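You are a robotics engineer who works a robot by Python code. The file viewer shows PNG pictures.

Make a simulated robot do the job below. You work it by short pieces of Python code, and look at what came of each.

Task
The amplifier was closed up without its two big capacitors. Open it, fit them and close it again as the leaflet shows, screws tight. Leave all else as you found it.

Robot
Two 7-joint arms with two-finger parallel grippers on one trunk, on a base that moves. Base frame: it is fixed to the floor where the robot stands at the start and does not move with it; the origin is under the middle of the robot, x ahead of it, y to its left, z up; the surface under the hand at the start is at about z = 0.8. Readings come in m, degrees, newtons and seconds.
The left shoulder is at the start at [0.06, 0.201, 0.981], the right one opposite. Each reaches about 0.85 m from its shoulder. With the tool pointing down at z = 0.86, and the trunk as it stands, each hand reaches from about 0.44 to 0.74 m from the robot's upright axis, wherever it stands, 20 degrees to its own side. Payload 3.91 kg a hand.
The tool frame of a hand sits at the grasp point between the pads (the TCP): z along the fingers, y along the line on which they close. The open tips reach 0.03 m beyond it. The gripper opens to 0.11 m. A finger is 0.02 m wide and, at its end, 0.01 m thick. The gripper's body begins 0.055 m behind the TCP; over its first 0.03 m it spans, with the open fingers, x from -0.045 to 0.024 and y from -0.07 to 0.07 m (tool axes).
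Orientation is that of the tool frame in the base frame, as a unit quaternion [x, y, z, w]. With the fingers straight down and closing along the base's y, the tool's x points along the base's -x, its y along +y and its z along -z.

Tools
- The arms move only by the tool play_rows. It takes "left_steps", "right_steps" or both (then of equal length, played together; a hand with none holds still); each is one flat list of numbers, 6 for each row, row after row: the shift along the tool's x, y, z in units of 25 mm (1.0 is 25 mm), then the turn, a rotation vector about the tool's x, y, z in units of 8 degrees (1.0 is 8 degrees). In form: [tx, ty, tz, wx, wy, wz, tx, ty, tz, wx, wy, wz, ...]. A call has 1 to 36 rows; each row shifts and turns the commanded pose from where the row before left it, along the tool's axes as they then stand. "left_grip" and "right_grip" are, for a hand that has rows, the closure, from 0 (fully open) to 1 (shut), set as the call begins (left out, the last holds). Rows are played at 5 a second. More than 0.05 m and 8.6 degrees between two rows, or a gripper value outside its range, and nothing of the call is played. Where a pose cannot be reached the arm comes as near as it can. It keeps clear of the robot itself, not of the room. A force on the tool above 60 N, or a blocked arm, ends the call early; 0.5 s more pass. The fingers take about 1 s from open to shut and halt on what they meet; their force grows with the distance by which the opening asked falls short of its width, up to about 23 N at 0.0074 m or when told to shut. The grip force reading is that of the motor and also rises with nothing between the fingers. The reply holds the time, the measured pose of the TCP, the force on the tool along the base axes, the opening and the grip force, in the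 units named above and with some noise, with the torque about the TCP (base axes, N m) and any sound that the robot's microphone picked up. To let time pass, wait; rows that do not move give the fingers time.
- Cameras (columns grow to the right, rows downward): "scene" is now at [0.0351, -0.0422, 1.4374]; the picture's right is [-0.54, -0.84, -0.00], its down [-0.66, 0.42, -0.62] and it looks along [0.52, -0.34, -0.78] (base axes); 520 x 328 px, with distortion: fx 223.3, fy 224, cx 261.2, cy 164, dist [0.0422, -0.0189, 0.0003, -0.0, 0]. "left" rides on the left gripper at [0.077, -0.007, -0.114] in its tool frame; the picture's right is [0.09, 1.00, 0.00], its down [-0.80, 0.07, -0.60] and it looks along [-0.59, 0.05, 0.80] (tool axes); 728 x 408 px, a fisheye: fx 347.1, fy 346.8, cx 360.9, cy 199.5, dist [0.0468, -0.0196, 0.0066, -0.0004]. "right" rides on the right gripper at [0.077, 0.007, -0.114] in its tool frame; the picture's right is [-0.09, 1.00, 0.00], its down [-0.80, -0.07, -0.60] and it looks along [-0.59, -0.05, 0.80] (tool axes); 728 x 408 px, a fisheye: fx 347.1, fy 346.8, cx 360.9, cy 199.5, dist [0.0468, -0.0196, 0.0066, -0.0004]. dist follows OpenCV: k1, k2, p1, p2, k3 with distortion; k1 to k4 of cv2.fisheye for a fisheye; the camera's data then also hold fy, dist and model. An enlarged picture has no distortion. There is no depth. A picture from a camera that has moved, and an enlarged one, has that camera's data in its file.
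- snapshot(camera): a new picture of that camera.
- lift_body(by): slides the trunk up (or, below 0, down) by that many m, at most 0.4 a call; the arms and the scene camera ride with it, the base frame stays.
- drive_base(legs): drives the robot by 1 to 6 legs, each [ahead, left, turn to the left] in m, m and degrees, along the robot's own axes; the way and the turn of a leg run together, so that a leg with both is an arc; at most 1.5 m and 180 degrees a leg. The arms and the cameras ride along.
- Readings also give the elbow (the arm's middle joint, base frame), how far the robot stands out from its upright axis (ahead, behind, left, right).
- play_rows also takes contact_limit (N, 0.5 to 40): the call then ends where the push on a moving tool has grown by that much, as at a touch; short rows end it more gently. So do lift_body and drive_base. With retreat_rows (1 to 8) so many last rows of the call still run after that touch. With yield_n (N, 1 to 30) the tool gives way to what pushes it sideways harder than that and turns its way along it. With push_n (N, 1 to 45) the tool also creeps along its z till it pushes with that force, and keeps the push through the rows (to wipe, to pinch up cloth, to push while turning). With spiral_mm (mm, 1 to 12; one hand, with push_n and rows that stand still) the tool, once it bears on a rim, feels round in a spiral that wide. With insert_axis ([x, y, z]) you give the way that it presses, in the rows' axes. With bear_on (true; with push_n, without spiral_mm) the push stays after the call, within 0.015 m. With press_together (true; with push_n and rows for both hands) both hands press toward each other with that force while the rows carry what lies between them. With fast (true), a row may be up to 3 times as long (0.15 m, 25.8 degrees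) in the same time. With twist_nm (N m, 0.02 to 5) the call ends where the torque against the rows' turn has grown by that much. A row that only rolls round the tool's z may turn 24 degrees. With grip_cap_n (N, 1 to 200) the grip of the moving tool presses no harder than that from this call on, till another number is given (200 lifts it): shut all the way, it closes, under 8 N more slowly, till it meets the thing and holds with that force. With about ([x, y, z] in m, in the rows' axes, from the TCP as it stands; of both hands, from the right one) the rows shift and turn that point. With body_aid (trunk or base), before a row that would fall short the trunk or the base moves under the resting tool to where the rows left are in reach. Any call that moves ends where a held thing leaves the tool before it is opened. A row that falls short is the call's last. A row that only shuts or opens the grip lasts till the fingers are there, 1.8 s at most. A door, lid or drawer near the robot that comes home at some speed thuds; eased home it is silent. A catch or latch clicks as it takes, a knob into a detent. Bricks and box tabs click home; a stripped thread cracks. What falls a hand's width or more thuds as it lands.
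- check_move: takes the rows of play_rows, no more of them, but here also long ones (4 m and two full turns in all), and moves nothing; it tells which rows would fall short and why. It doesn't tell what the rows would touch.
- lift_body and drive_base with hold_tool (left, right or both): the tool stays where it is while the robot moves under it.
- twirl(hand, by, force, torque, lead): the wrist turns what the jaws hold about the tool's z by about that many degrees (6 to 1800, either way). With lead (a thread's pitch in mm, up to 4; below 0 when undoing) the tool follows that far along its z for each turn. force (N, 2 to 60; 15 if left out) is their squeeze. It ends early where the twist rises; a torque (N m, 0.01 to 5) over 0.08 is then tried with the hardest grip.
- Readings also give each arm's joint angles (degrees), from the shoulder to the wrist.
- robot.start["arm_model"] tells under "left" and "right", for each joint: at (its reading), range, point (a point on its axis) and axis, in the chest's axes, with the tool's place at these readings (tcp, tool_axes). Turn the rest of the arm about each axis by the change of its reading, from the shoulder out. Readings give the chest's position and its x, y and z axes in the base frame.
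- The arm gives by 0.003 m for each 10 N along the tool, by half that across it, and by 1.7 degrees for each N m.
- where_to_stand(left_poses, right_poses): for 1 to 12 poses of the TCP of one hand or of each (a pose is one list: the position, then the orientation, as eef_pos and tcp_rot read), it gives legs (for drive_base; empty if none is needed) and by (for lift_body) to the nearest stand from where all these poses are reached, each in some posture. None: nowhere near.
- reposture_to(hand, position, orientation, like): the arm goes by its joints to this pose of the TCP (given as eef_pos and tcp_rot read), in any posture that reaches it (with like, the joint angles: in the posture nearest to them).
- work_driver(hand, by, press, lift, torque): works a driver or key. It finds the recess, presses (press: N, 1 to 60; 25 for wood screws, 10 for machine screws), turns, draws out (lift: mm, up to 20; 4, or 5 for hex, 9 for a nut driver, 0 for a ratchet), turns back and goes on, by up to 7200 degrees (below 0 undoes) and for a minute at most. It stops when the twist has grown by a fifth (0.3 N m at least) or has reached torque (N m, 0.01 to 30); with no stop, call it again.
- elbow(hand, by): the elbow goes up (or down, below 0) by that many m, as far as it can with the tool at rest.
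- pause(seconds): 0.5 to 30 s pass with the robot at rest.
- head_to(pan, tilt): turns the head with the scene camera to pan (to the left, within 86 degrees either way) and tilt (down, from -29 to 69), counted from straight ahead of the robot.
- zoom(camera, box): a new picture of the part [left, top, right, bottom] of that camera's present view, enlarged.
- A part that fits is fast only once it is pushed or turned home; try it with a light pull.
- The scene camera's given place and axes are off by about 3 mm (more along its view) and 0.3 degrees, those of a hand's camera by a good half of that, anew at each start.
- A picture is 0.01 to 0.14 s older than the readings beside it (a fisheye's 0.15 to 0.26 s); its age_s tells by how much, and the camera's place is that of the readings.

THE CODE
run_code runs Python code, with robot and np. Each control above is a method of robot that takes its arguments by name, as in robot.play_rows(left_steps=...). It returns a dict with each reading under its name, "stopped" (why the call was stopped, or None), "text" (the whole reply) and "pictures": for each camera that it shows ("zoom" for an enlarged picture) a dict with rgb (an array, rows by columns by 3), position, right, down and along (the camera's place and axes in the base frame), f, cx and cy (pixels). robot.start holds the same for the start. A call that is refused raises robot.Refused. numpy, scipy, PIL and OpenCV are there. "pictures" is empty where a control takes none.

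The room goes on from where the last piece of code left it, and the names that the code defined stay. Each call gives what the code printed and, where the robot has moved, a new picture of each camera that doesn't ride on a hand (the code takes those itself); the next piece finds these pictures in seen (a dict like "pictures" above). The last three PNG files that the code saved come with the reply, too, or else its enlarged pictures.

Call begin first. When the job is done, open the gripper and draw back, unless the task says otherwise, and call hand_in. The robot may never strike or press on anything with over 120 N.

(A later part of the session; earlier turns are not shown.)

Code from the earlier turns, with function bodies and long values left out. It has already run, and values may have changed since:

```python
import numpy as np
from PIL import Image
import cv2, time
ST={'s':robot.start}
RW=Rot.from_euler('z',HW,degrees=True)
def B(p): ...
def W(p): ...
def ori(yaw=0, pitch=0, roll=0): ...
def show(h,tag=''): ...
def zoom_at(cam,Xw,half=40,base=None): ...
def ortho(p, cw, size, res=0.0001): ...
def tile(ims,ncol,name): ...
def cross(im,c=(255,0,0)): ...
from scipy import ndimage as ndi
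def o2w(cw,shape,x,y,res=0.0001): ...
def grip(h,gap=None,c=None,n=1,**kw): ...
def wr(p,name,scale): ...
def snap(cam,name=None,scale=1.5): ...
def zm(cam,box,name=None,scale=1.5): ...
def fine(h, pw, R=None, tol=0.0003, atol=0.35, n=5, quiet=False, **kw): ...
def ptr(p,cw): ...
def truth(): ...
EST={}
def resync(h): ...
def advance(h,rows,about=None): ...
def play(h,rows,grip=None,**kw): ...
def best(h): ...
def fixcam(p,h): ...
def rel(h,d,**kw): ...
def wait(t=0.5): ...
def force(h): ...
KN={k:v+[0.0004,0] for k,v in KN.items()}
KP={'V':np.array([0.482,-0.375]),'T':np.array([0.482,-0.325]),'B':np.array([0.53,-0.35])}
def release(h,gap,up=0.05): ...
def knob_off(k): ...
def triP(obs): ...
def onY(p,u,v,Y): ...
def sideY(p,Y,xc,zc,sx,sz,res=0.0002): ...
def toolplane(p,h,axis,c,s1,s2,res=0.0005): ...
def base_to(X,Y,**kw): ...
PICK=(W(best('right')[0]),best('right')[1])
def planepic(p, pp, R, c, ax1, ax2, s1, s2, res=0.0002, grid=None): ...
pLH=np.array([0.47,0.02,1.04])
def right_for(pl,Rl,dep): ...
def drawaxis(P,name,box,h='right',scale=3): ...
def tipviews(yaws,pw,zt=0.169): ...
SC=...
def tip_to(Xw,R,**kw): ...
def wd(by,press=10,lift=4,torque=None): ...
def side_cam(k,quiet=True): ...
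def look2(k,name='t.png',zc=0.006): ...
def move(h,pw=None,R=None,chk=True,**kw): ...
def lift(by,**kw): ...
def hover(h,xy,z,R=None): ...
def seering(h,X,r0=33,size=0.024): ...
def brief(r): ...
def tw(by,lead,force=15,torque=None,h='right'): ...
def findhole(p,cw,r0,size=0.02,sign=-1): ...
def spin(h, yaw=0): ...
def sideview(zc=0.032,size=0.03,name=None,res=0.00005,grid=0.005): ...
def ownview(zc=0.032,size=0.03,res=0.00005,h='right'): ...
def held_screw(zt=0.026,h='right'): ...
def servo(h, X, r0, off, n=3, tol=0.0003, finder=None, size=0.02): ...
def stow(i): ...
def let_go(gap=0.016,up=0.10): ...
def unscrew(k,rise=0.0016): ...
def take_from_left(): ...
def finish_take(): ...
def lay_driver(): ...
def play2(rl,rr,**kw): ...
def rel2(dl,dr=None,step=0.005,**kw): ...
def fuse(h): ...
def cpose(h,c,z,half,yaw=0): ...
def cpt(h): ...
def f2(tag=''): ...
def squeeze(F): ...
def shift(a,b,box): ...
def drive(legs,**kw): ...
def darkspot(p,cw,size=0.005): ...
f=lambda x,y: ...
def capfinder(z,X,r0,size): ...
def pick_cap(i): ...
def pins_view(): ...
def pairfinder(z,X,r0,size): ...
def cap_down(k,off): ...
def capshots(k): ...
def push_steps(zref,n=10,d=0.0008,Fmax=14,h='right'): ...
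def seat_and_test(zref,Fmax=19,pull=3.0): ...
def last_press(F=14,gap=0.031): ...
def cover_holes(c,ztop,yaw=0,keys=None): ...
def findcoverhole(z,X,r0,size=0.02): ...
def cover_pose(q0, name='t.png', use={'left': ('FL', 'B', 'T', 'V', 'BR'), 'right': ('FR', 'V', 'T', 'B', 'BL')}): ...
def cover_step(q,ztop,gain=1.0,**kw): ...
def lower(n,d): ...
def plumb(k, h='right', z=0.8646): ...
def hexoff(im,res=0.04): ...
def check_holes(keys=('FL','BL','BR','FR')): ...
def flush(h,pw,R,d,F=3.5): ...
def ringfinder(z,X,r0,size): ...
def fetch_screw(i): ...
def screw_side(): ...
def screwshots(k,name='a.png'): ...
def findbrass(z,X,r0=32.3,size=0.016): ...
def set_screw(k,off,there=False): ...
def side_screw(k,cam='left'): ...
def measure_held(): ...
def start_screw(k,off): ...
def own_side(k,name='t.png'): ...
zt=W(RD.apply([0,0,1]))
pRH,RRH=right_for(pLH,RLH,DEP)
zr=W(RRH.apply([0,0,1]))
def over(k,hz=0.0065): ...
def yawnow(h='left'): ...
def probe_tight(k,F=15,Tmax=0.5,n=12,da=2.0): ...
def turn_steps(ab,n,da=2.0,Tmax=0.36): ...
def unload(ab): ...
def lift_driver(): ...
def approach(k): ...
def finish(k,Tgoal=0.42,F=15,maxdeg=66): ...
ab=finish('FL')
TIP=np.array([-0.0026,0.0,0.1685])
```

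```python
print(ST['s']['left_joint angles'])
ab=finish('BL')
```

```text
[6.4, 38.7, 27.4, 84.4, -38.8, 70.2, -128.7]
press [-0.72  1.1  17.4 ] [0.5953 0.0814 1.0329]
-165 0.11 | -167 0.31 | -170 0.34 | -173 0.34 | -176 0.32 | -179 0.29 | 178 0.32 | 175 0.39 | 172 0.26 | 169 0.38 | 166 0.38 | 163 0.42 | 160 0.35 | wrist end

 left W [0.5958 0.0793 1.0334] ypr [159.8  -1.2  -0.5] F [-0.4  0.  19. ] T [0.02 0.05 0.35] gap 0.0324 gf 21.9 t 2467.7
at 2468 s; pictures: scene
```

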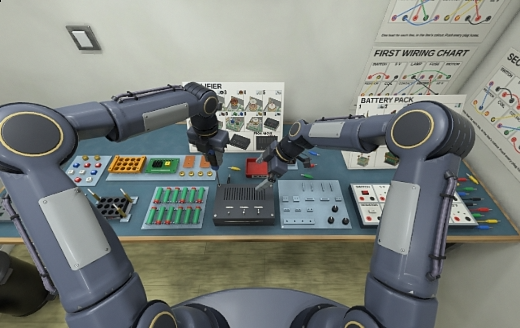

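```python
unload(ab)
rel('left',[0,0,0.003],quiet=True)
play('left',[[0,0,0,0,0,-91/16/8]]*16,about=ab);wait();show('left')
look2('BL')
```

```text
[ 0.36 -1.04  3.6 ]
 left W [0.5944 0.083  1.0355] ypr [-108.7   -0.4    0.8] F [-0.2 -0.1 -1.2] T [0.   0.02 0.  ] gap 0.0324 gf 22.3 t 2474.1
at 2475 s; pictures: scene, t.png
```

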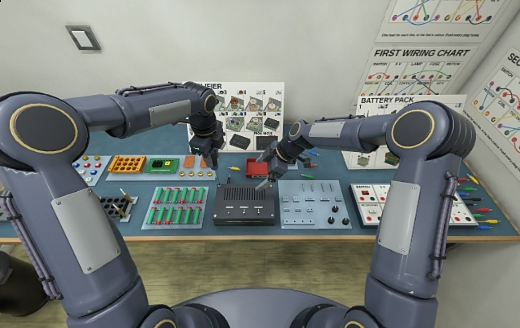

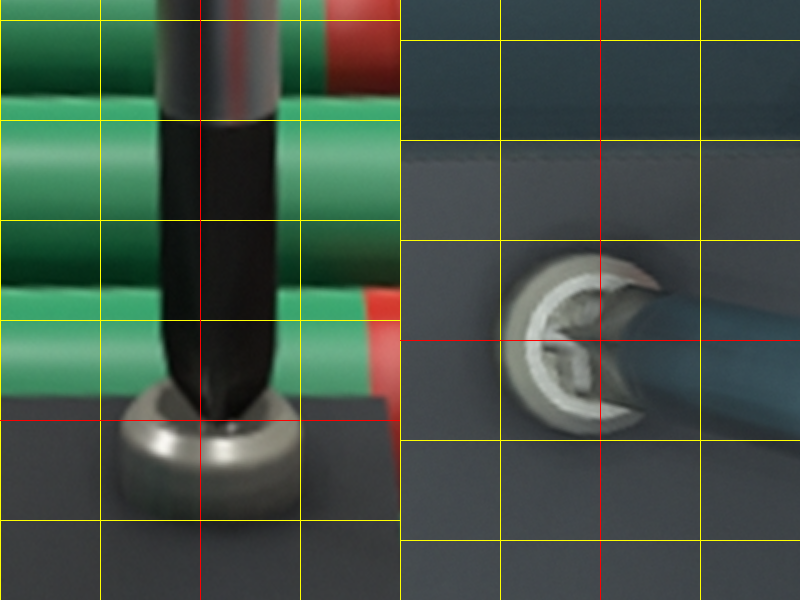

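```python
ab=finish('BL',maxdeg=48)
look2('BL')
```

```text
press [-0.94  1.11 15.5 ] [0.5949 0.0833 1.0327]
-111 0.36 | -114 0.41 | -117 0.32 | -120 0.41 | -123 0.42 | -126 0.44 | 
 left W [0.5952 0.0835 1.0341] ypr [-125.7   -0.8    0.9] F [-1.1  1.5 15.5] T [0.09 0.18 0.44] gap 0.0327 gf 22.3 t 2485.8
at 2486 s; pictures: scene, t.png
```

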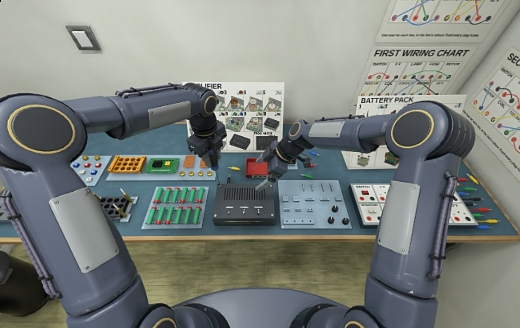

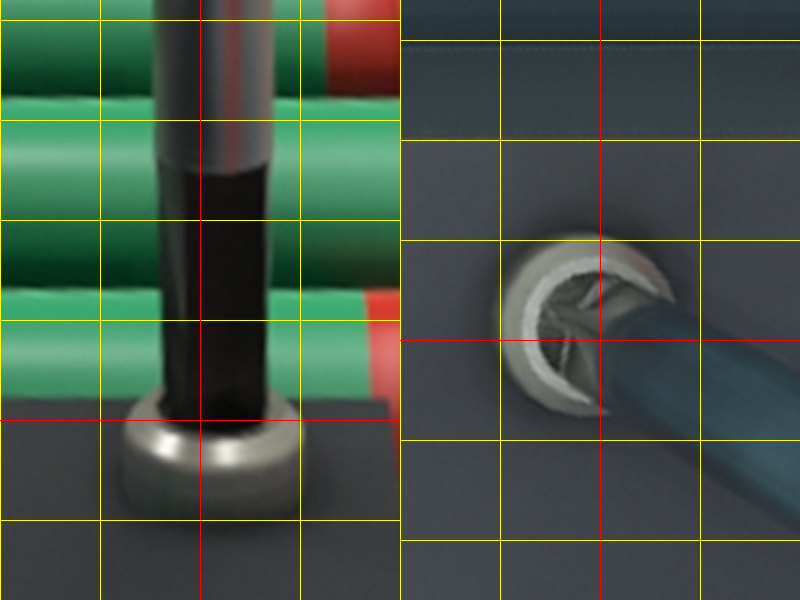

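```python
unload(ab); lift_driver()
TIP=np.array([-0.0024,0.0,0.1685])
approach('FR')
```

```text
[ 0.74 -0.65 -1.3 ]
 left W [ 0.473  -0.1112  1.0445] ypr [ 0.3 -0.1  0.1] F [ 0.5  0.1 -1. ] T [-0.03 -0.    0.02] gap 0.0325 gf 22.4 t 2500.9
at 2501 s; pictures: scene, t.png
```

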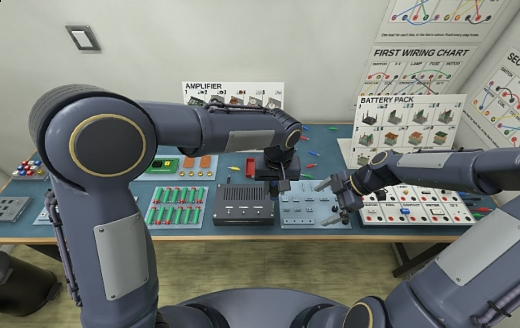

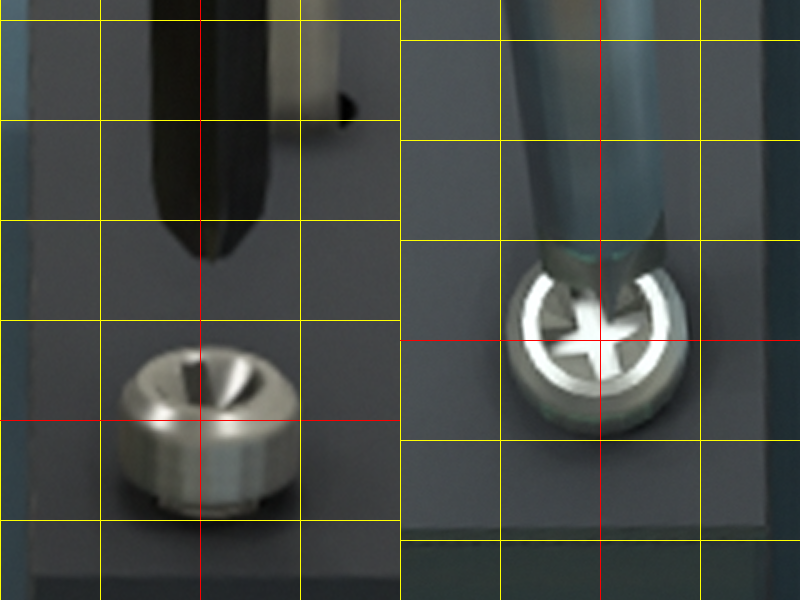

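```python
rel('left',[0,0.0004,-0.001])
r=wd(1440)
print(ST['s']['left_joint angles'])
look2('FR')
```

```text
left W [ 0.4718 -0.1117  1.0429] ypr [ 0.2 -0.1  0.1] F [-0.3 -0.5 -1.4] T [-0.01 -0.    0.01] gap 0.0325 gf 22.2 t 2501.8
time: 2564.3
turned: 394.0
 left W [ 0.4748 -0.11    1.0375] ypr [146.1  -0.9   0.2] F [-0.1  0.2 -1.6] T [0.   0.   0.01] gap 0.0325 gf 22.2 t 2564.3
[-9.7, 45.7, 42.8, 94.8, -45.5, 72.2, -143.7]
at 2565 s; pictures: scene, t.png
```

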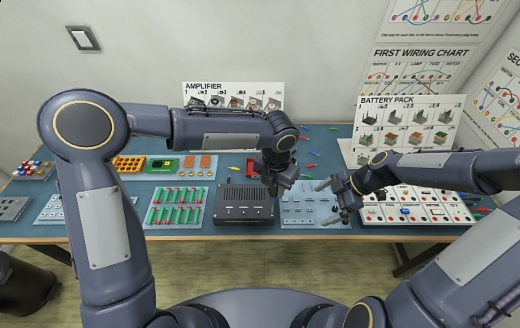

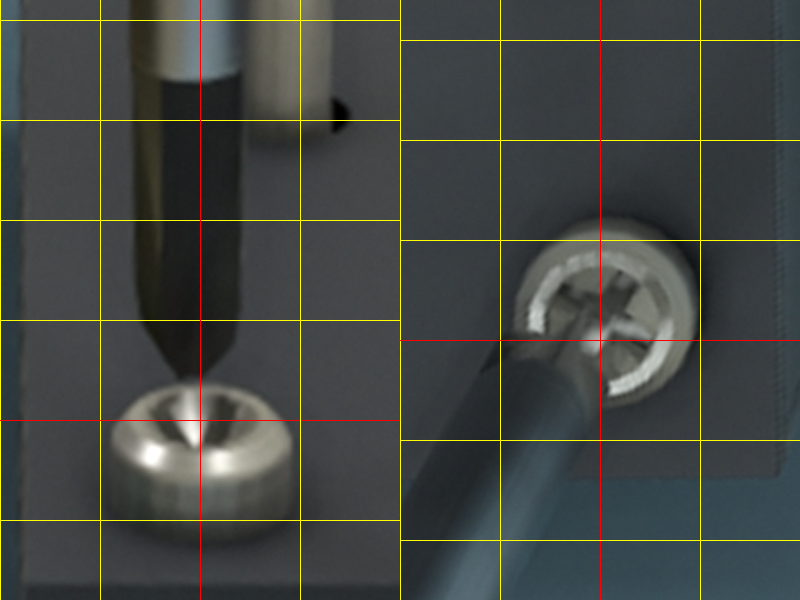

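```python
lift_driver()
over('FR',0.0055);look2('FR')
```

```text
left W [ 0.473  -0.1111  1.0419] ypr [ 0.2 -0.   0. ] F [-0.2  0.5 -0.7] T [-0.01  0.03  0.03] gap 0.0325 gf 22.1 t 2574.6
at 2575 s; pictures: scene, t.png
```

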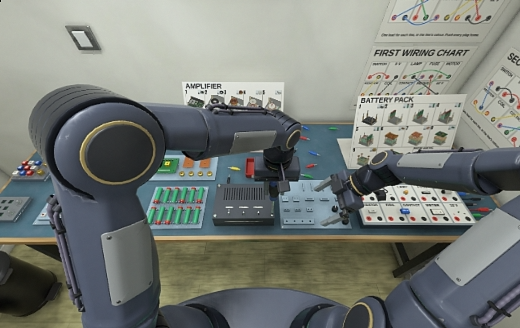

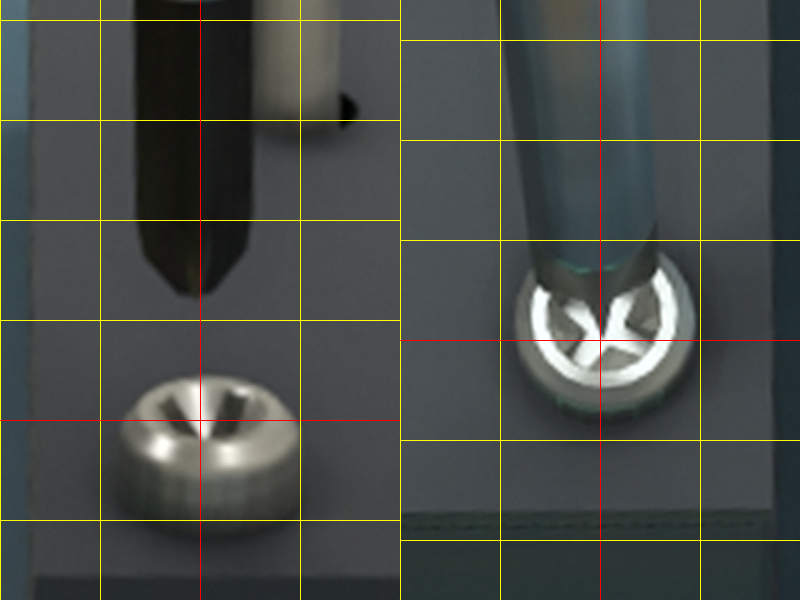

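```python
rel('left',[0.0007,-0.0002,-0.0005])
r=wd(1080)
print(ST['s']['left_joint angles'])
look2('FR')
```

```text
left W [ 0.4732 -0.1117  1.0421] ypr [ 0.2 -0.   0. ] F [ 0.8 -0.4 -0.7] T [-0.01  0.02  0.02] gap 0.0325 gf 21.8 t 2575.6
time: 2603.7
turned: 210.0
stopped: the twist has grown
 left W [ 0.4762 -0.1121  1.0329] ypr [-4.7 -1.3  0.3] F [ 0.1 -0.4 -0.4] T [-0.05 -0.02 -0.01] gap 0.0325 gf 21.8 t 2603.7
[-41.4, 39.8, -4.4, 93.1, -14.1, 61.4, 41.6]
at 2604 s; pictures: scene, t.png
```

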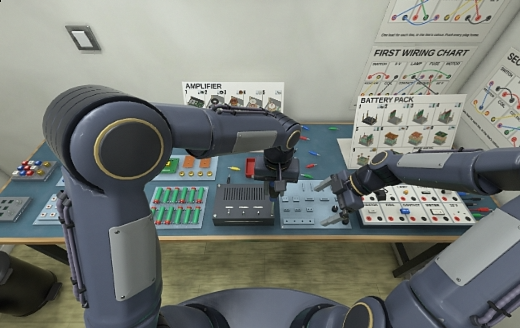

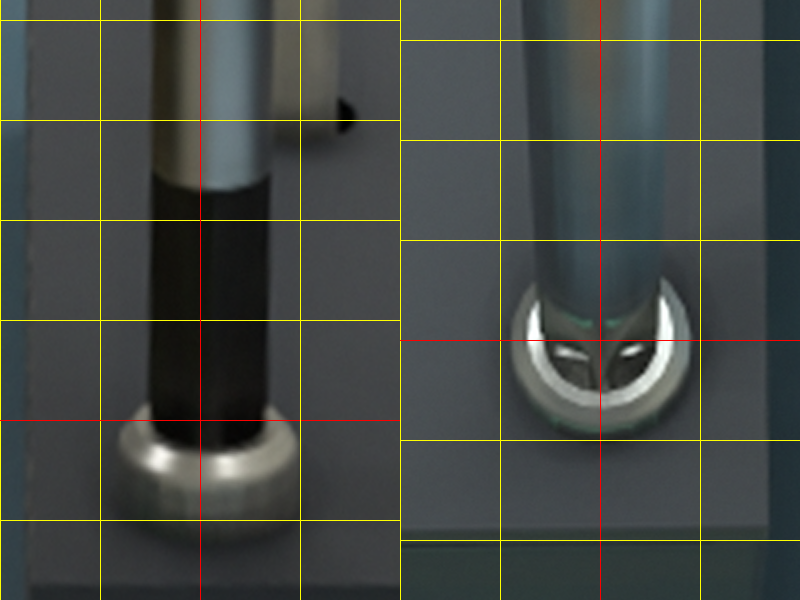

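```python
ab=finish('FR')
look2('FR')
```

```text
press [ 0.03  0.89 15.7 ] [ 0.4756 -0.1119  1.0327]
-8 0.08 | -10 0.06 | -13 0.23 | -16 0.41 | -19 0.43 | -21 0.41 | -25 0.35 | -28 0.4 | -31 0.41 | -34 0.35 | -37 0.35 | -40 0.48 | -43 0.39 | -45 0.5 | 
 left W [ 0.4771 -0.1107  1.0336] ypr [-45.4  -0.8  -0.4] F [-1.   0.5 15.2] T [0.04 0.1  0.5 ] gap 0.0325 gf 22.1 t 2617.5
at 2618 s; pictures: scene, t.png
```

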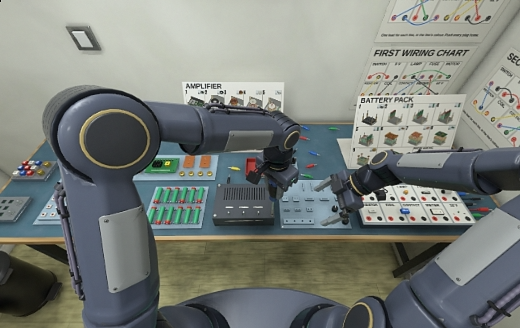

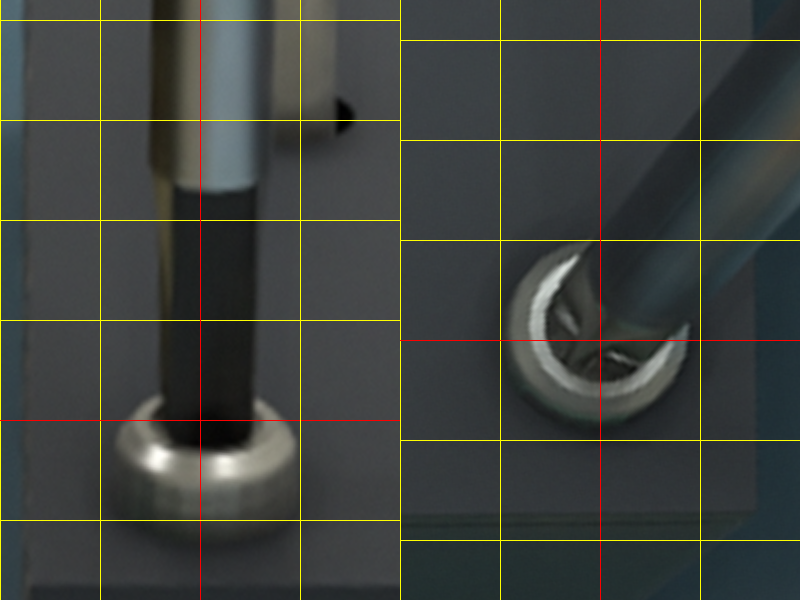

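```python
unload(ab); lift_driver()
print(PICK, zt)
show('left');show('right')
```

```text
[ 0.52 -0.42 -5.1 ]
(array([ 0.7782, -0.3892,  0.8356]), Rotation.from_matrix(array([[-0.8874,  0.407 ,  0.2166],
                            [ 0.3804,  0.9118, -0.1548],
                            [-0.2605, -0.0549, -0.9639]]))) [ 0.2581 -0.0541 -0.9646]
 left W [ 0.4771 -0.111   1.0764] ypr [0.2 0.1 0.1] F [-0.1 -0.2 -0.7] T [-0.   -0.02 -0.02] gap 0.0325 gf 22.0 t 2624.4
 right W [ 0.474  -0.2742  0.9553] ypr [89.9 35.   0. ] F [ 0.3  0.1 -0.5] T [-0.    0.01  0.02] gap 0.1099 gf 0.1 t 2624.4
at 2624 s; pictures: scene
```

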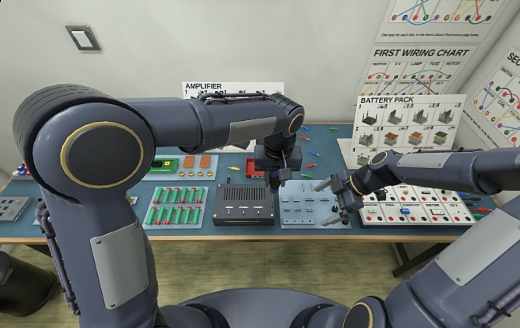

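```python
print(pLH,pRH,zr)
rel('left',[0,0,0.07],quiet=True)
move('left',[0.47,0.15,1.15],ori(-45,5),quiet=True)
move('left',[0.45,0.40,1.15],ori(-90,10))
ims=[]
for k in ['FR','BR','BL','FL']:
    side_cam(k);X=SC[k]+[0,0,0.0];P=snap('right');z=zoom_at('right',X,30,P)
    ims.append(planepic(z,B(SC[k]),RW,[0,0,-0.003],[1,0,0],[0,0,-1],0.02,0.02,0.00005,grid=0.005))
tile(ims,2,'t.png')
move('right',[0.50,-0.15,1.03],ori(45,20),quiet=True)
move('right',[0.50,-0.28,1.12],ori(0),grip=1-0.05/0.11)
p=zm('scene',[178,78,288,158],'leaf.png')
```

```text
[0.47 0.02 1.04] [ 0.47   -0.0254  1.0641] [ 0.     -0.314  -0.9494]
 left W [0.4493 0.3999 1.1493] ypr [-89.8   9.9  -0.1] F [ 0.   0.  -1.6] T [-0.02  0.    0.04] gap 0.0325 gf 22.0 t 2631.9
 right W [ 0.5029 -0.28    1.1202] ypr [-0.1  0.1  0.2] F [-0.5  0.9  0.4] T [ 0.    0.02 -0.01] gap 0.0503 gf 0.1 t 2643.6
at 2644 s; pictures: scene, t.png, leaf.png
```

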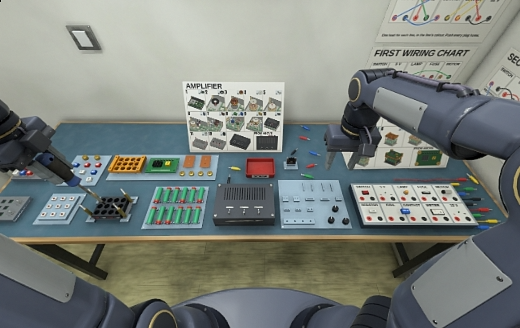

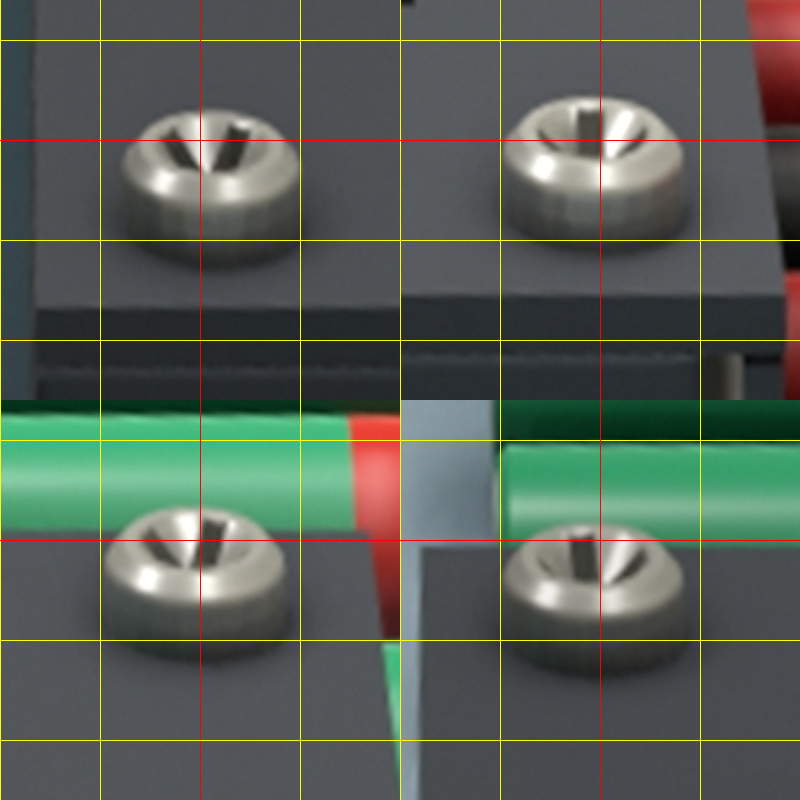

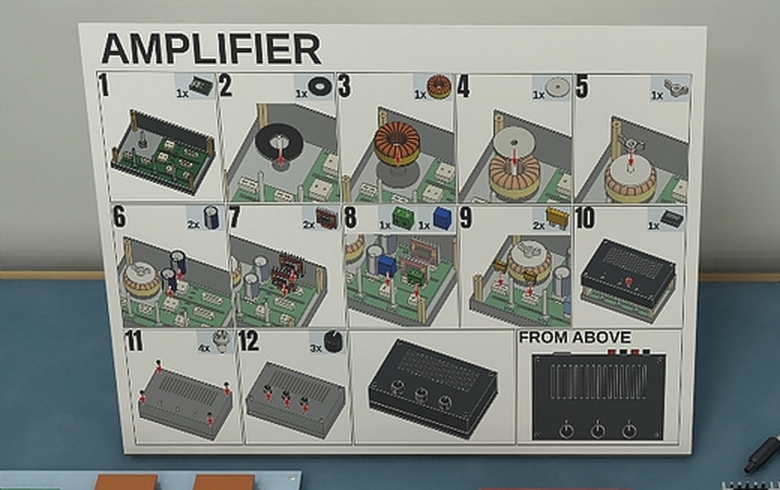

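```python
base_to(0,0); lift(-0.08)
show('left');show('right')
im=take_from_left();Image.fromarray(im).save('t.png')
```

```text
base W [0.0047 0.0015] hd 0.2 out [0.477, 0.287, 0.595, 0.304]
chest z 1.02 [-0.464, 0.126] None
 left W [0.3808 0.4724 1.0709] ypr [-89.6   9.8   0.1] F [-0.7  0.2 -0.7] T [-0.01  0.02  0.01] gap 0.0325 gf 21.5 t 2646.6
 right W [ 0.4359 -0.2079  1.0409] ypr [0.2 0.1 0.1] F [ 0.1 -0.9 -0.1] T [-0.02 -0.02  0.03] gap 0.0503 gf 0.1 t 2646.6
 left W [0.4691 0.1699 1.1023] ypr [  0.9  89.7 -90.8] F [ 0.   0.2 -1. ] T [ 0.02 -0.02 -0.01] gap 0.0325 gf 22.1 t 2650.0
 left W [0.4687 0.0203 1.0402] ypr [173.8  89.8  96.2] F [ 0.7 -0.1 -1. ] T [0.02 0.02 0.  ] gap 0.0323 gf 22.2 t 2653.3
(resync right [-0.7  1.  -3.4] )
(resync right [2.  1.8 2.9] )
 right W [ 0.4674 -0.0133  1.1028] ypr [-90.1  18.3  -0. ] F [-0.2  1.   0. ] T [-0.03  0.02  0.  ] gap 0.0503 gf 0.0 t 2659.0
at 2659 s; pictures: scene, t.png
```

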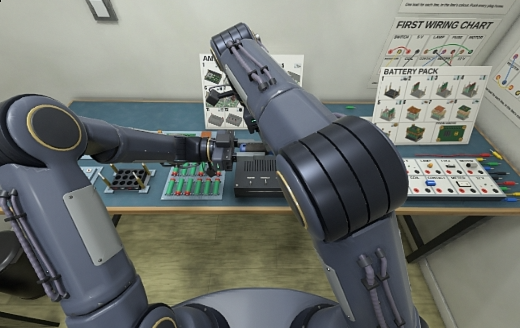

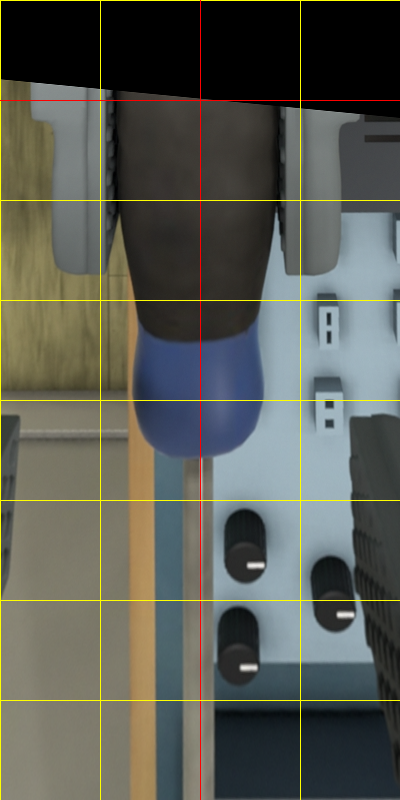

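```python
finish_take();show('right');show('left')
```

```text
right W [ 0.4699 -0.0277  1.0657] ypr [-90.1  18.3  -0. ] F [-1.3  0.6  0.1] T [ 0.   -0.01  0.01] gap 0.0503 gf 0.0 t 2661.6
 right W [ 0.4704 -0.0275  1.0652] ypr [-90.4  18.4  -0.3] F [ 0.5  0.2 -0.6] T [ 0.05  0.27 -0.12] gap 0.0261 gf 23.0 t 2663.8
(resync left [ 0.9  0.7 -3.1] )
 left W [0.4709 0.1007 1.0369] ypr [110.3  89.6 159.6] F [ 0.4  0.2 -0.4] T [-0.01  0.02  0.01] gap 0.0502 gf 0.0 t 2669.3
(resync left [-0.1 -0.8  4.7] )
 right W [ 0.4694 -0.1207  1.0311] ypr [-0.2 15.1 -0.1] F [ 0.3 -0.3 -1. ] T [ 0.   -0.01  0.  ] gap 0.0261 gf 23.2 t 2674.8
(resync left [-3.   1.2  2.8] )
(resync left [ 4.   1.9 -3.3] )
 right W [ 0.4694 -0.1205  1.0311] ypr [-0.2 15.1 -0.1] F [-0.6 -0.3  0. ] T [-0.02 -0.01 -0.01] gap 0.0261 gf 23.2 t 2679.1
 left W [0.404  0.2519 1.0767] ypr [-90.1  50.    0.2] F [-0.4 -0.5 -0.2] T [0.   0.02 0.04] gap 0.11 gf 0.1 t 2679.1
at 2679 s; pictures: scene, t.png
```

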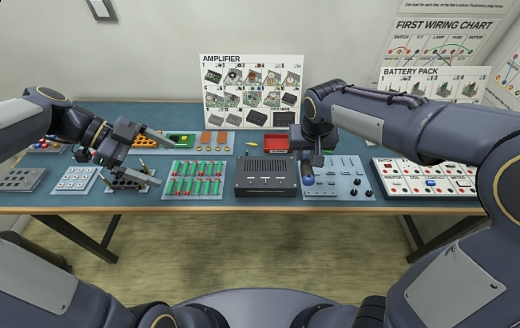

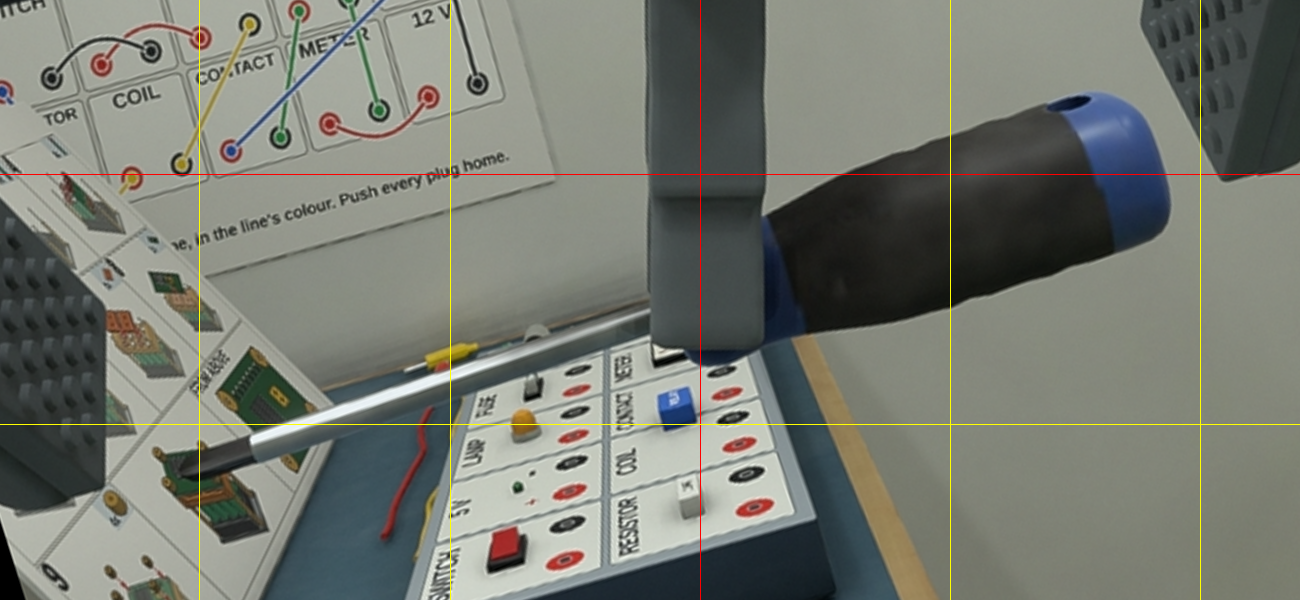

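```python
move('right',[0.55,-0.33,1.0],ori(0,15),step=0.025)
base_to(0.12,0)
move('right',PICK[0]-0.07*zt+[-0.01,0.008,0],PICK[1],step=0.02);wait()
P=snap('right','r.png')
```

```text
right W [ 0.5476 -0.3305  0.9979] ypr [-0.2 15.1 -0.1] F [-0.8 -0.2  0.3] T [-0.01 -0.02  0.03] gap 0.0261 gf 22.6 t 2682.2
base W [0.117  0.0008] hd -0.1 out [0.574, 0.287, 0.466, 0.389]
 right W [ 0.7491 -0.3801  0.9029] ypr [ 1.1 14.9 -3.4] F [-0.8  0.3  0.5] T [ 0.   -0.01 -0.01] gap 0.0261 gf 23.1 t 2685.6
at 2686 s; pictures: scene, r.png
```

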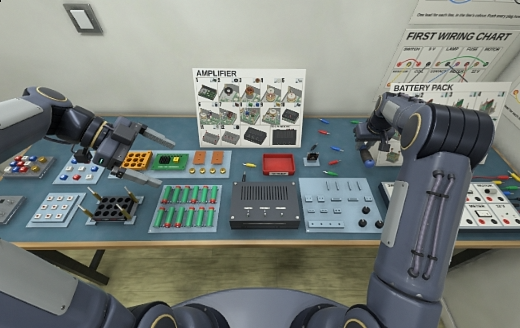

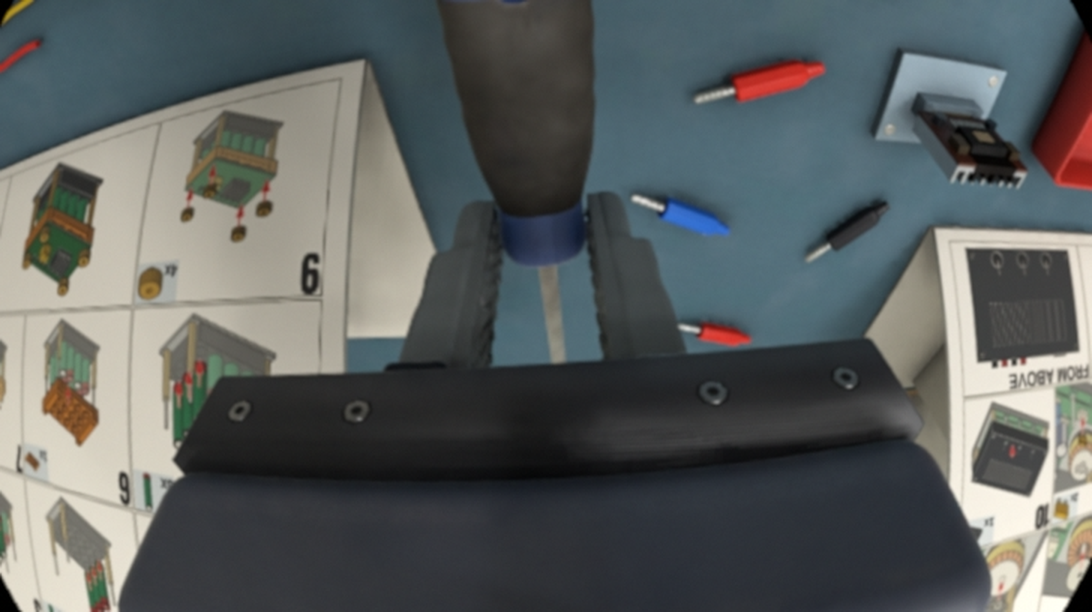

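```python
pk=lay_driver();print(W(pk[0]))
```

```text
right W [ 0.7733 -0.3855  0.857 ] ypr [ 1.4 15.2 -3.4] F [-0.5 -0.7  0.5] T [ 0.02 -0.04 -0.04] gap 0.0261 gf 22.9 t 2688.7
STOPPED: stopped in row 21 (right hand): the force on the tool changed by as much as was asked; the commanded pose now lies on the row's line, as far along as the tool got
 right W [ 0.7764 -0.3852  0.838 ] ypr [ 1.4 15.2 -3.4] F [0.3 0.9 0.2] T [-0.02  0.   -0.03] gap 0.0261 gf 22.8 t 2693.5
[0.21 0.75 0.6 ]
 right W [ 0.7203 -0.3777  0.9283] ypr [-0.3 15.1 -3.1] F [-0.3 -0.9  0.4] T [ 0.02 -0.01  0.02] gap 0.05 gf 0.0 t 2700.5
 right W [ 0.5497 -0.3018  1.0211] ypr [ 0.1 10.2 -0.1] F [-0.2 -0.1  0.4] T [-0.04 -0.02  0.01] gap 0.05 gf 0.1 t 2702.9
[ 0.7764 -0.3852  0.838 ]
at 2703 s; pictures: scene, r.png, t.png
```

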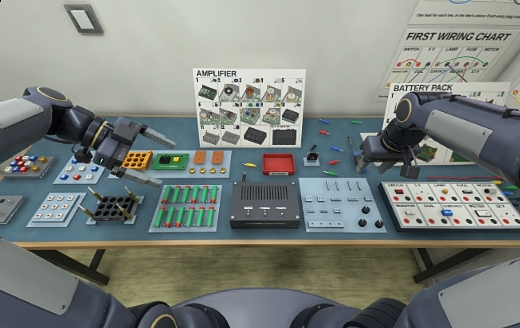

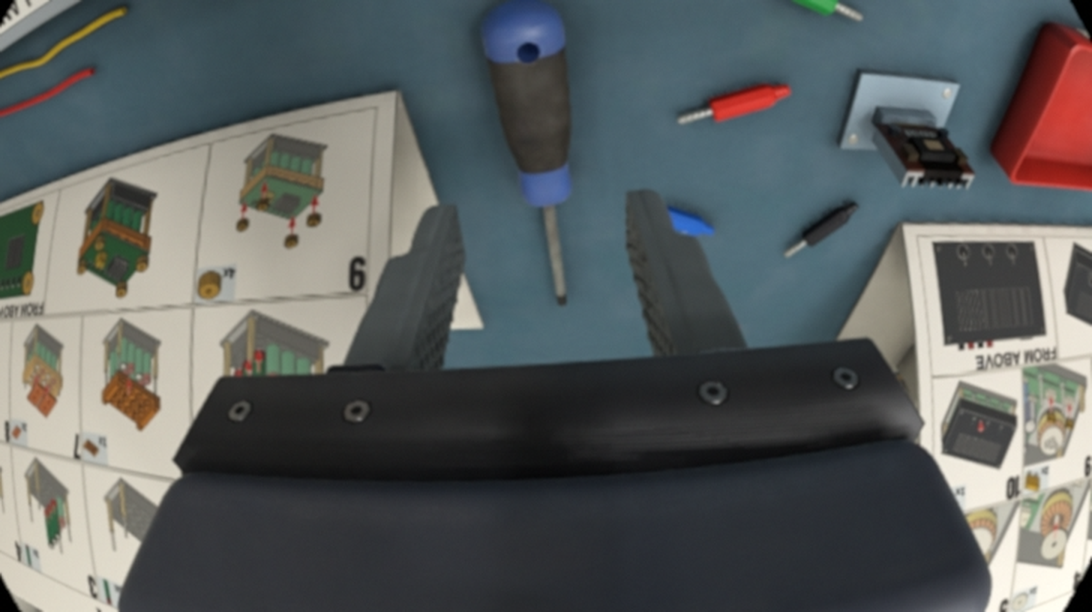

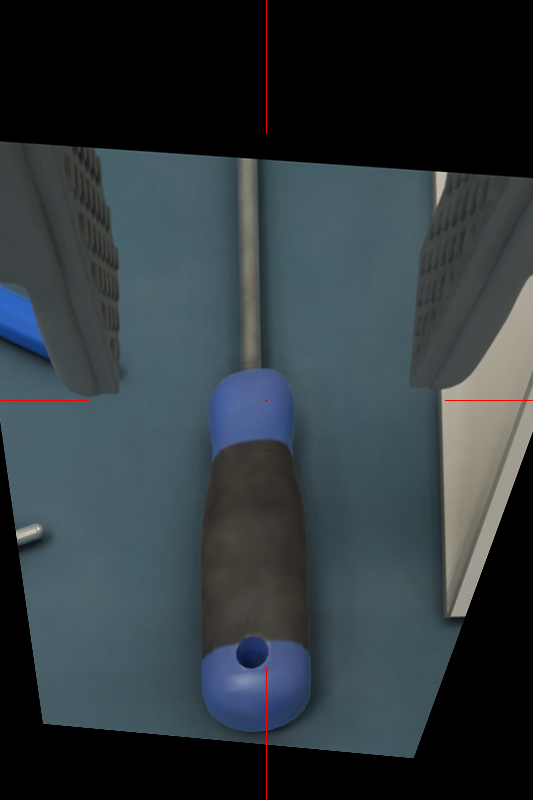

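```python
base_to(0,0)
print(KP,KN); show('right'); show('left'); print(ST['s']['chest position'])
```

```text
base W [0.0006 0.0004] hd 0.0 out [0.471, 0.287, 0.466, 0.356]
{'V': array([ 0.482, -0.375]), 'T': array([ 0.482, -0.325]), 'B': array([ 0.53, -0.35])} {'B': array([0.4805, 0.0341]), 'T': array([ 0.4805, -0.0157]), 'V': array([ 0.4805, -0.0655])}
 right W [ 0.432  -0.3026  1.0197] ypr [ 0.1 10.2 -0. ] F [-0.3 -0.7 -0.4] T [-0.01 -0.    0.02] gap 0.05 gf 0.1 t 2704.4
 left W [0.4008 0.2452 1.0766] ypr [-90.3  50.1   0.4] F [-0.1 -1.2 -0.7] T [-0.04 -0.02  0.01] gap 0.11 gf 0.1 t 2704.4
[-0.0001, -0.0028, 1.0186]
at 2704 s; pictures: scene
```

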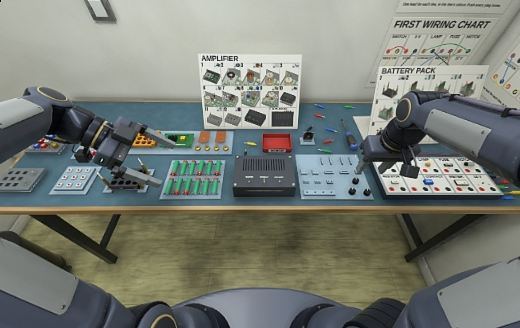

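```python
move('right',[0.48,-0.2,1.0],ori(0),grip=1-0.036/0.11,quiet=True)
ims=[];SH={}
for k in ['V','T','B']:
    hover('right',KN[k],0.925);wait()
    P=snap('right');X=np.array([*KN[k],0.879]);z=zoom_at('right',X,45,P)
    Xf,rr,s,im=findhole(z,X,25,0.024,sign=1);print(k,Xf,rr,s);SH[k]=Xf
    ims.append(cv2.resize(im,None,fx=1.6,fy=1.6,interpolation=cv2.INTER_CUBIC))
    if k=='T': wr(z,'z.png',1)
    rel('right',[0,0,0.02],quiet=True)
tile(ims,3,'t.png');show('right')
```

```text
V [ 0.4803 -0.0649  0.879 ] 16.856043285292863 0.9990610480308533
T [ 0.48   -0.0161  0.879 ] 16.91654940890578 0.9996182918548584
B [0.48   0.0343 0.879 ] 17.00120339105249 0.9989479780197144
 right W [0.4818 0.035  0.9445] ypr [-0.1  0.  -0.1] F [ 0.   0.4 -0.1] T [ 0.    0.02 -0.04] gap 0.0357 gf 0.0 t 2718.8
at 2719 s; pictures: scene, z.png, t.png
```

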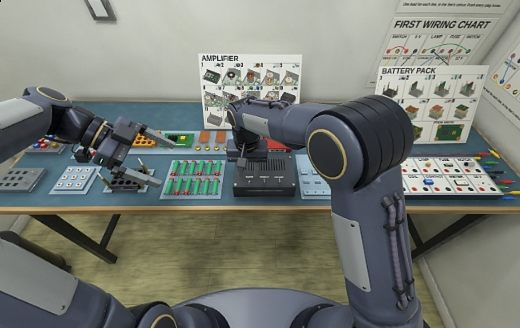

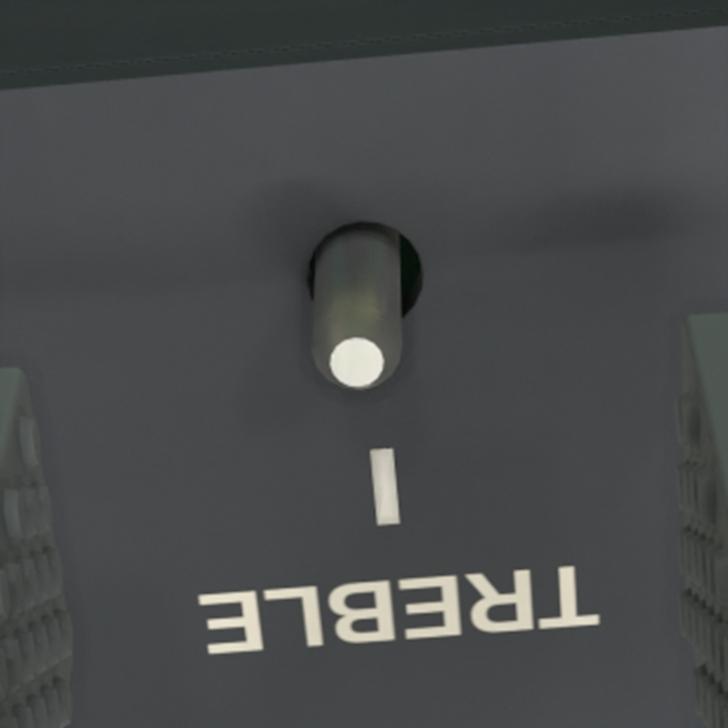

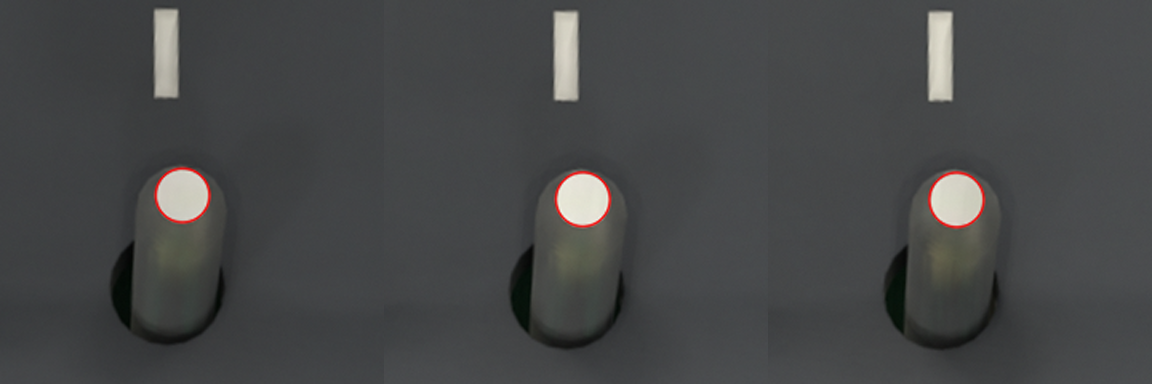

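```python
move('right',[0.49,-0.05,0.97],ori(0),quiet=True)
move('right',[0.52,-0.33,0.95],ori(0),quiet=True)
hover('right',KP['B'],0.865);wait()
P=snap('right');X=np.array([*KP['B'],0.823]);z=zoom_at('right',X,55,P)
im=ortho(z,X,0.04,0.00006);Image.fromarray(cross(im)).save('t.png');wr(z,'z.png',1);show('right')
```

```text
right W [ 0.5296 -0.3503  0.8642] ypr [-0.1  0.3 -0.3] F [ 0.3  0.3 -1.1] T [0.01 0.   0.01] gap 0.0357 gf 0.0 t 2726.6
at 2727 s; pictures: scene, t.png, z.png
```

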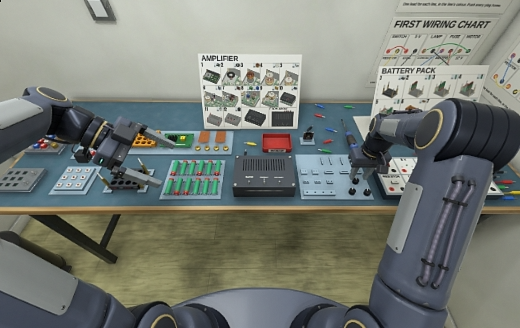

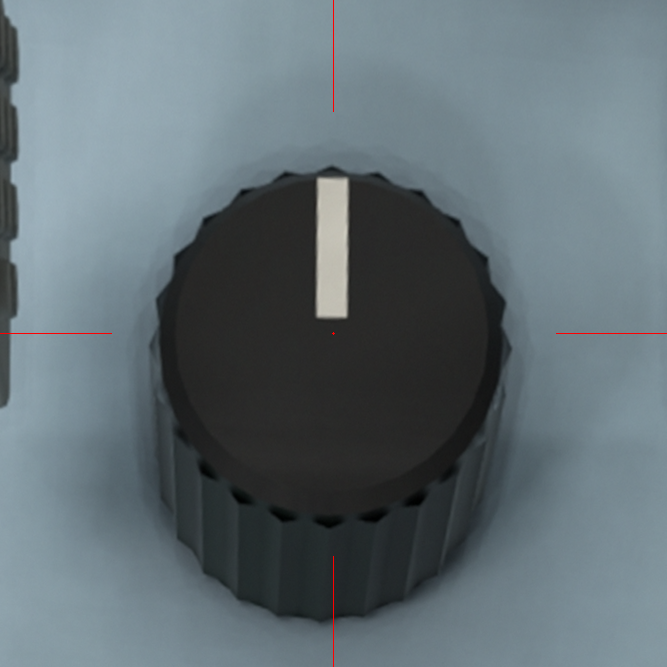

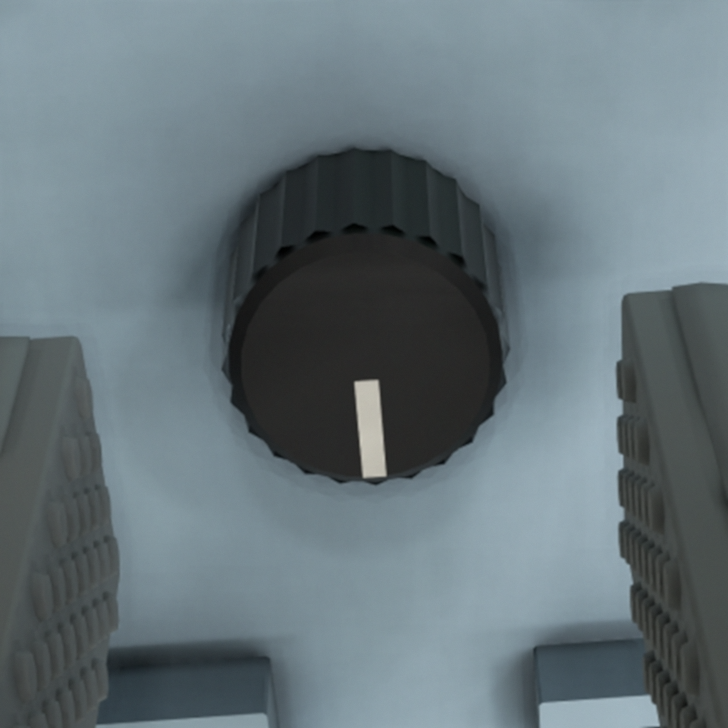

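```python
def barfit(im):
    g=im.astype(float).mean(2);c=np.array(g.shape)/2;yy,xx=np.indices(g.shape);res_px=g.shape[0]/0.03
    m=(g>140)&(np.hypot(yy-c[0],xx-c[1])<0.0105*res_px)&(im[...,0].astype(int)>=im[...,2].astype(int)-2)
    lab,n=ndi.label(m);k=1+np.argmax(ndi.sum(m,lab,range(1,n+1)));y,x=np.nonzero(lab==k)
    C=np.cov(np.c_[x,y].T);w,v=np.linalg.eigh(C);d=v[:,1];d=d if d[1]<0 else -d
    return np.array([x.mean(),y.mean()]),d,np.sqrt(12*w[1])/res_px
def knobfind(p,cw,r0=None,size=0.03):
    im=ortho(p,cw,0.03);c,d,L=barfit(im);q=c-d*51.5;im=im.copy();cv2.circle(im,(int(q[0]*16),int(q[1]*16)),93*16,(255,0,0),1,cv2.LINE_AA,4)
    ang=np.degrees(np.arctan2(-d[0],-d[1]))
    return o2w(cw,im.shape,q[0],q[1]),ang,float(0.0075<L<0.0092),im
def knob_in_hand(zc=0.016):
    P=snap('right');pp,R=best('right');z=zoom_at('right',W(pp+R.apply([0,0,zc])),55,P);pp,R=z['tcp']
    im=planepic(z,pp,R,[0,0,zc],[0,-1,0],[1,0,0],0.03,0.03,0.0001);c,d,L=barfit(im);q=c-d*51.5
    off=np.array([(q[1]-149.5)*1e-4,-(q[0]-149.5)*1e-4]);ang=np.degrees(np.arctan2(-d[0],-d[1]));im=im.copy();cv2.circle(im,(int(q[0]*16),int(q[1]*16)),93*16,(255,0,0),1,cv2.LINE_AA,4)
    print('knob in hand off',off*1000,'ang',round(ang,1),'L',round(L*1000,2));return off,ang,im
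def pick_knob(k):
    hover('right',KP[k],0.865)
    Xf,z,im=servo('right',[*KP[k],0.823],0,[0,0,0.042],finder=knobfind,size=0.03,tol=0.0004)
    p=W(EST['right'][0]);r=move('right',[p[0],p[1],0.8395],step=0.004,contact_limit=3);assert not r['stopped']
    grip('right',c=1);wait();show('right');assert 0.016<ST['s']['right_finger_gap']<0.024
    rel('right',[0,0,0.02],step=0.005,quiet=True);rel('right',[0,0,0.08],quiet=True);wait()
    return im
im0=pick_knob('B');off,ang,im1=knob_in_hand();tile([im0,im1],2,'t.png');show('right')
```

```text
servo [ 0.5293 -0.3492  0.823 ] -0.1 1.0 err [-0.34  0.97] cmd err [-0.58  0.83]
servo [ 0.5286 -0.3488  0.823 ] -0.5 1.0 err [-0.74 -0.14] cmd err [-0.77  0.21]
servo [ 0.5299 -0.3492  0.823 ] -0.5 1.0 err [ 0.73 -0.22] cmd err [ 1.   -0.35]
 right W [ 0.5305 -0.3493  0.8385] ypr [ 0.1 -0.2 -0.2] F [ 0.1 -0.2 -1.3] T [0.   0.   0.01] gap 0.0357 gf 0.1 t 2734.5
 right W [ 0.5301 -0.3492  0.8389] ypr [-0.1  0.2 -0.2] F [ 0.  -0.1  1. ] T [ 0.03 -0.02  0.  ] gap 0.0214 gf 23.3 t 2735.8
knob in hand off [-2.9259 -2.6341] ang 24.4 L 1.81
 right W [ 0.5276 -0.3501  0.9401] ypr [-0.1  0.2 -0.2] F [0.7 0.6 0.1] T [-0.02 -0.02 -0.03] gap 0.0214 gf 23.0 t 2738.8
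at 2739 s; pictures: scene, t.png
```

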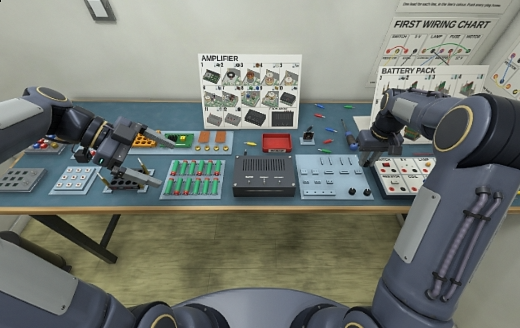

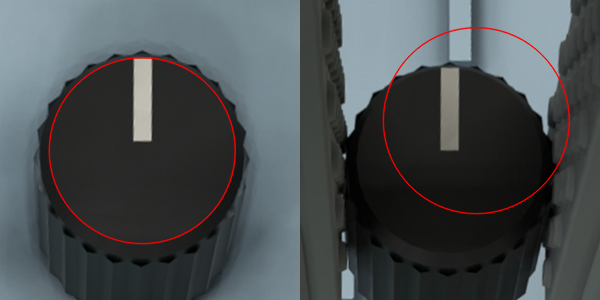

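```python
def barfit(im):
    g=im.astype(float).mean(2);c=np.array(g.shape)/2;yy,xx=np.indices(g.shape);res_px=g.shape[0]/0.03
    zone=(np.abs(xx-c[1])<0.004*res_px)&(np.abs(yy-c[0]+0.004*res_px)<0.008*res_px)&(im[...,0].astype(int)>=im[...,2].astype(int))
    top=np.percentile(g[zone],95);m=zone&(g>(top+35)/2)
    lab,n=ndi.label(m);k=1+np.argmax(ndi.sum(m,lab,range(1,n+1)));y,x=np.nonzero(lab==k)
    C=np.cov(np.c_[x,y].T);w,v=np.linalg.eigh(C);d=v[:,1];d=d if d[1]<0 else -d
    return np.array([x.mean(),y.mean()]),d,np.sqrt(12*w[1])/res_px
move('right',[0.53,-0.2,1.0],ori(0),quiet=True);move('right',[0.53,-0.08,1.03],ori(0),quiet=True)
move('left',[0.53,0.10,0.99],ori(-90,55),grip=0,quiet=True);wait()
off,ang,im1=knob_in_hand()
im2=sideview(0.024,0.04,res=0.00007)
tile([cv2.resize(im1,(571,571)),im2],2,'t.png')
```

```text
knob in hand off [-9.7596  4.7447] ang -86.8 L 8.13
at 2746 s; pictures: scene, t.png
```

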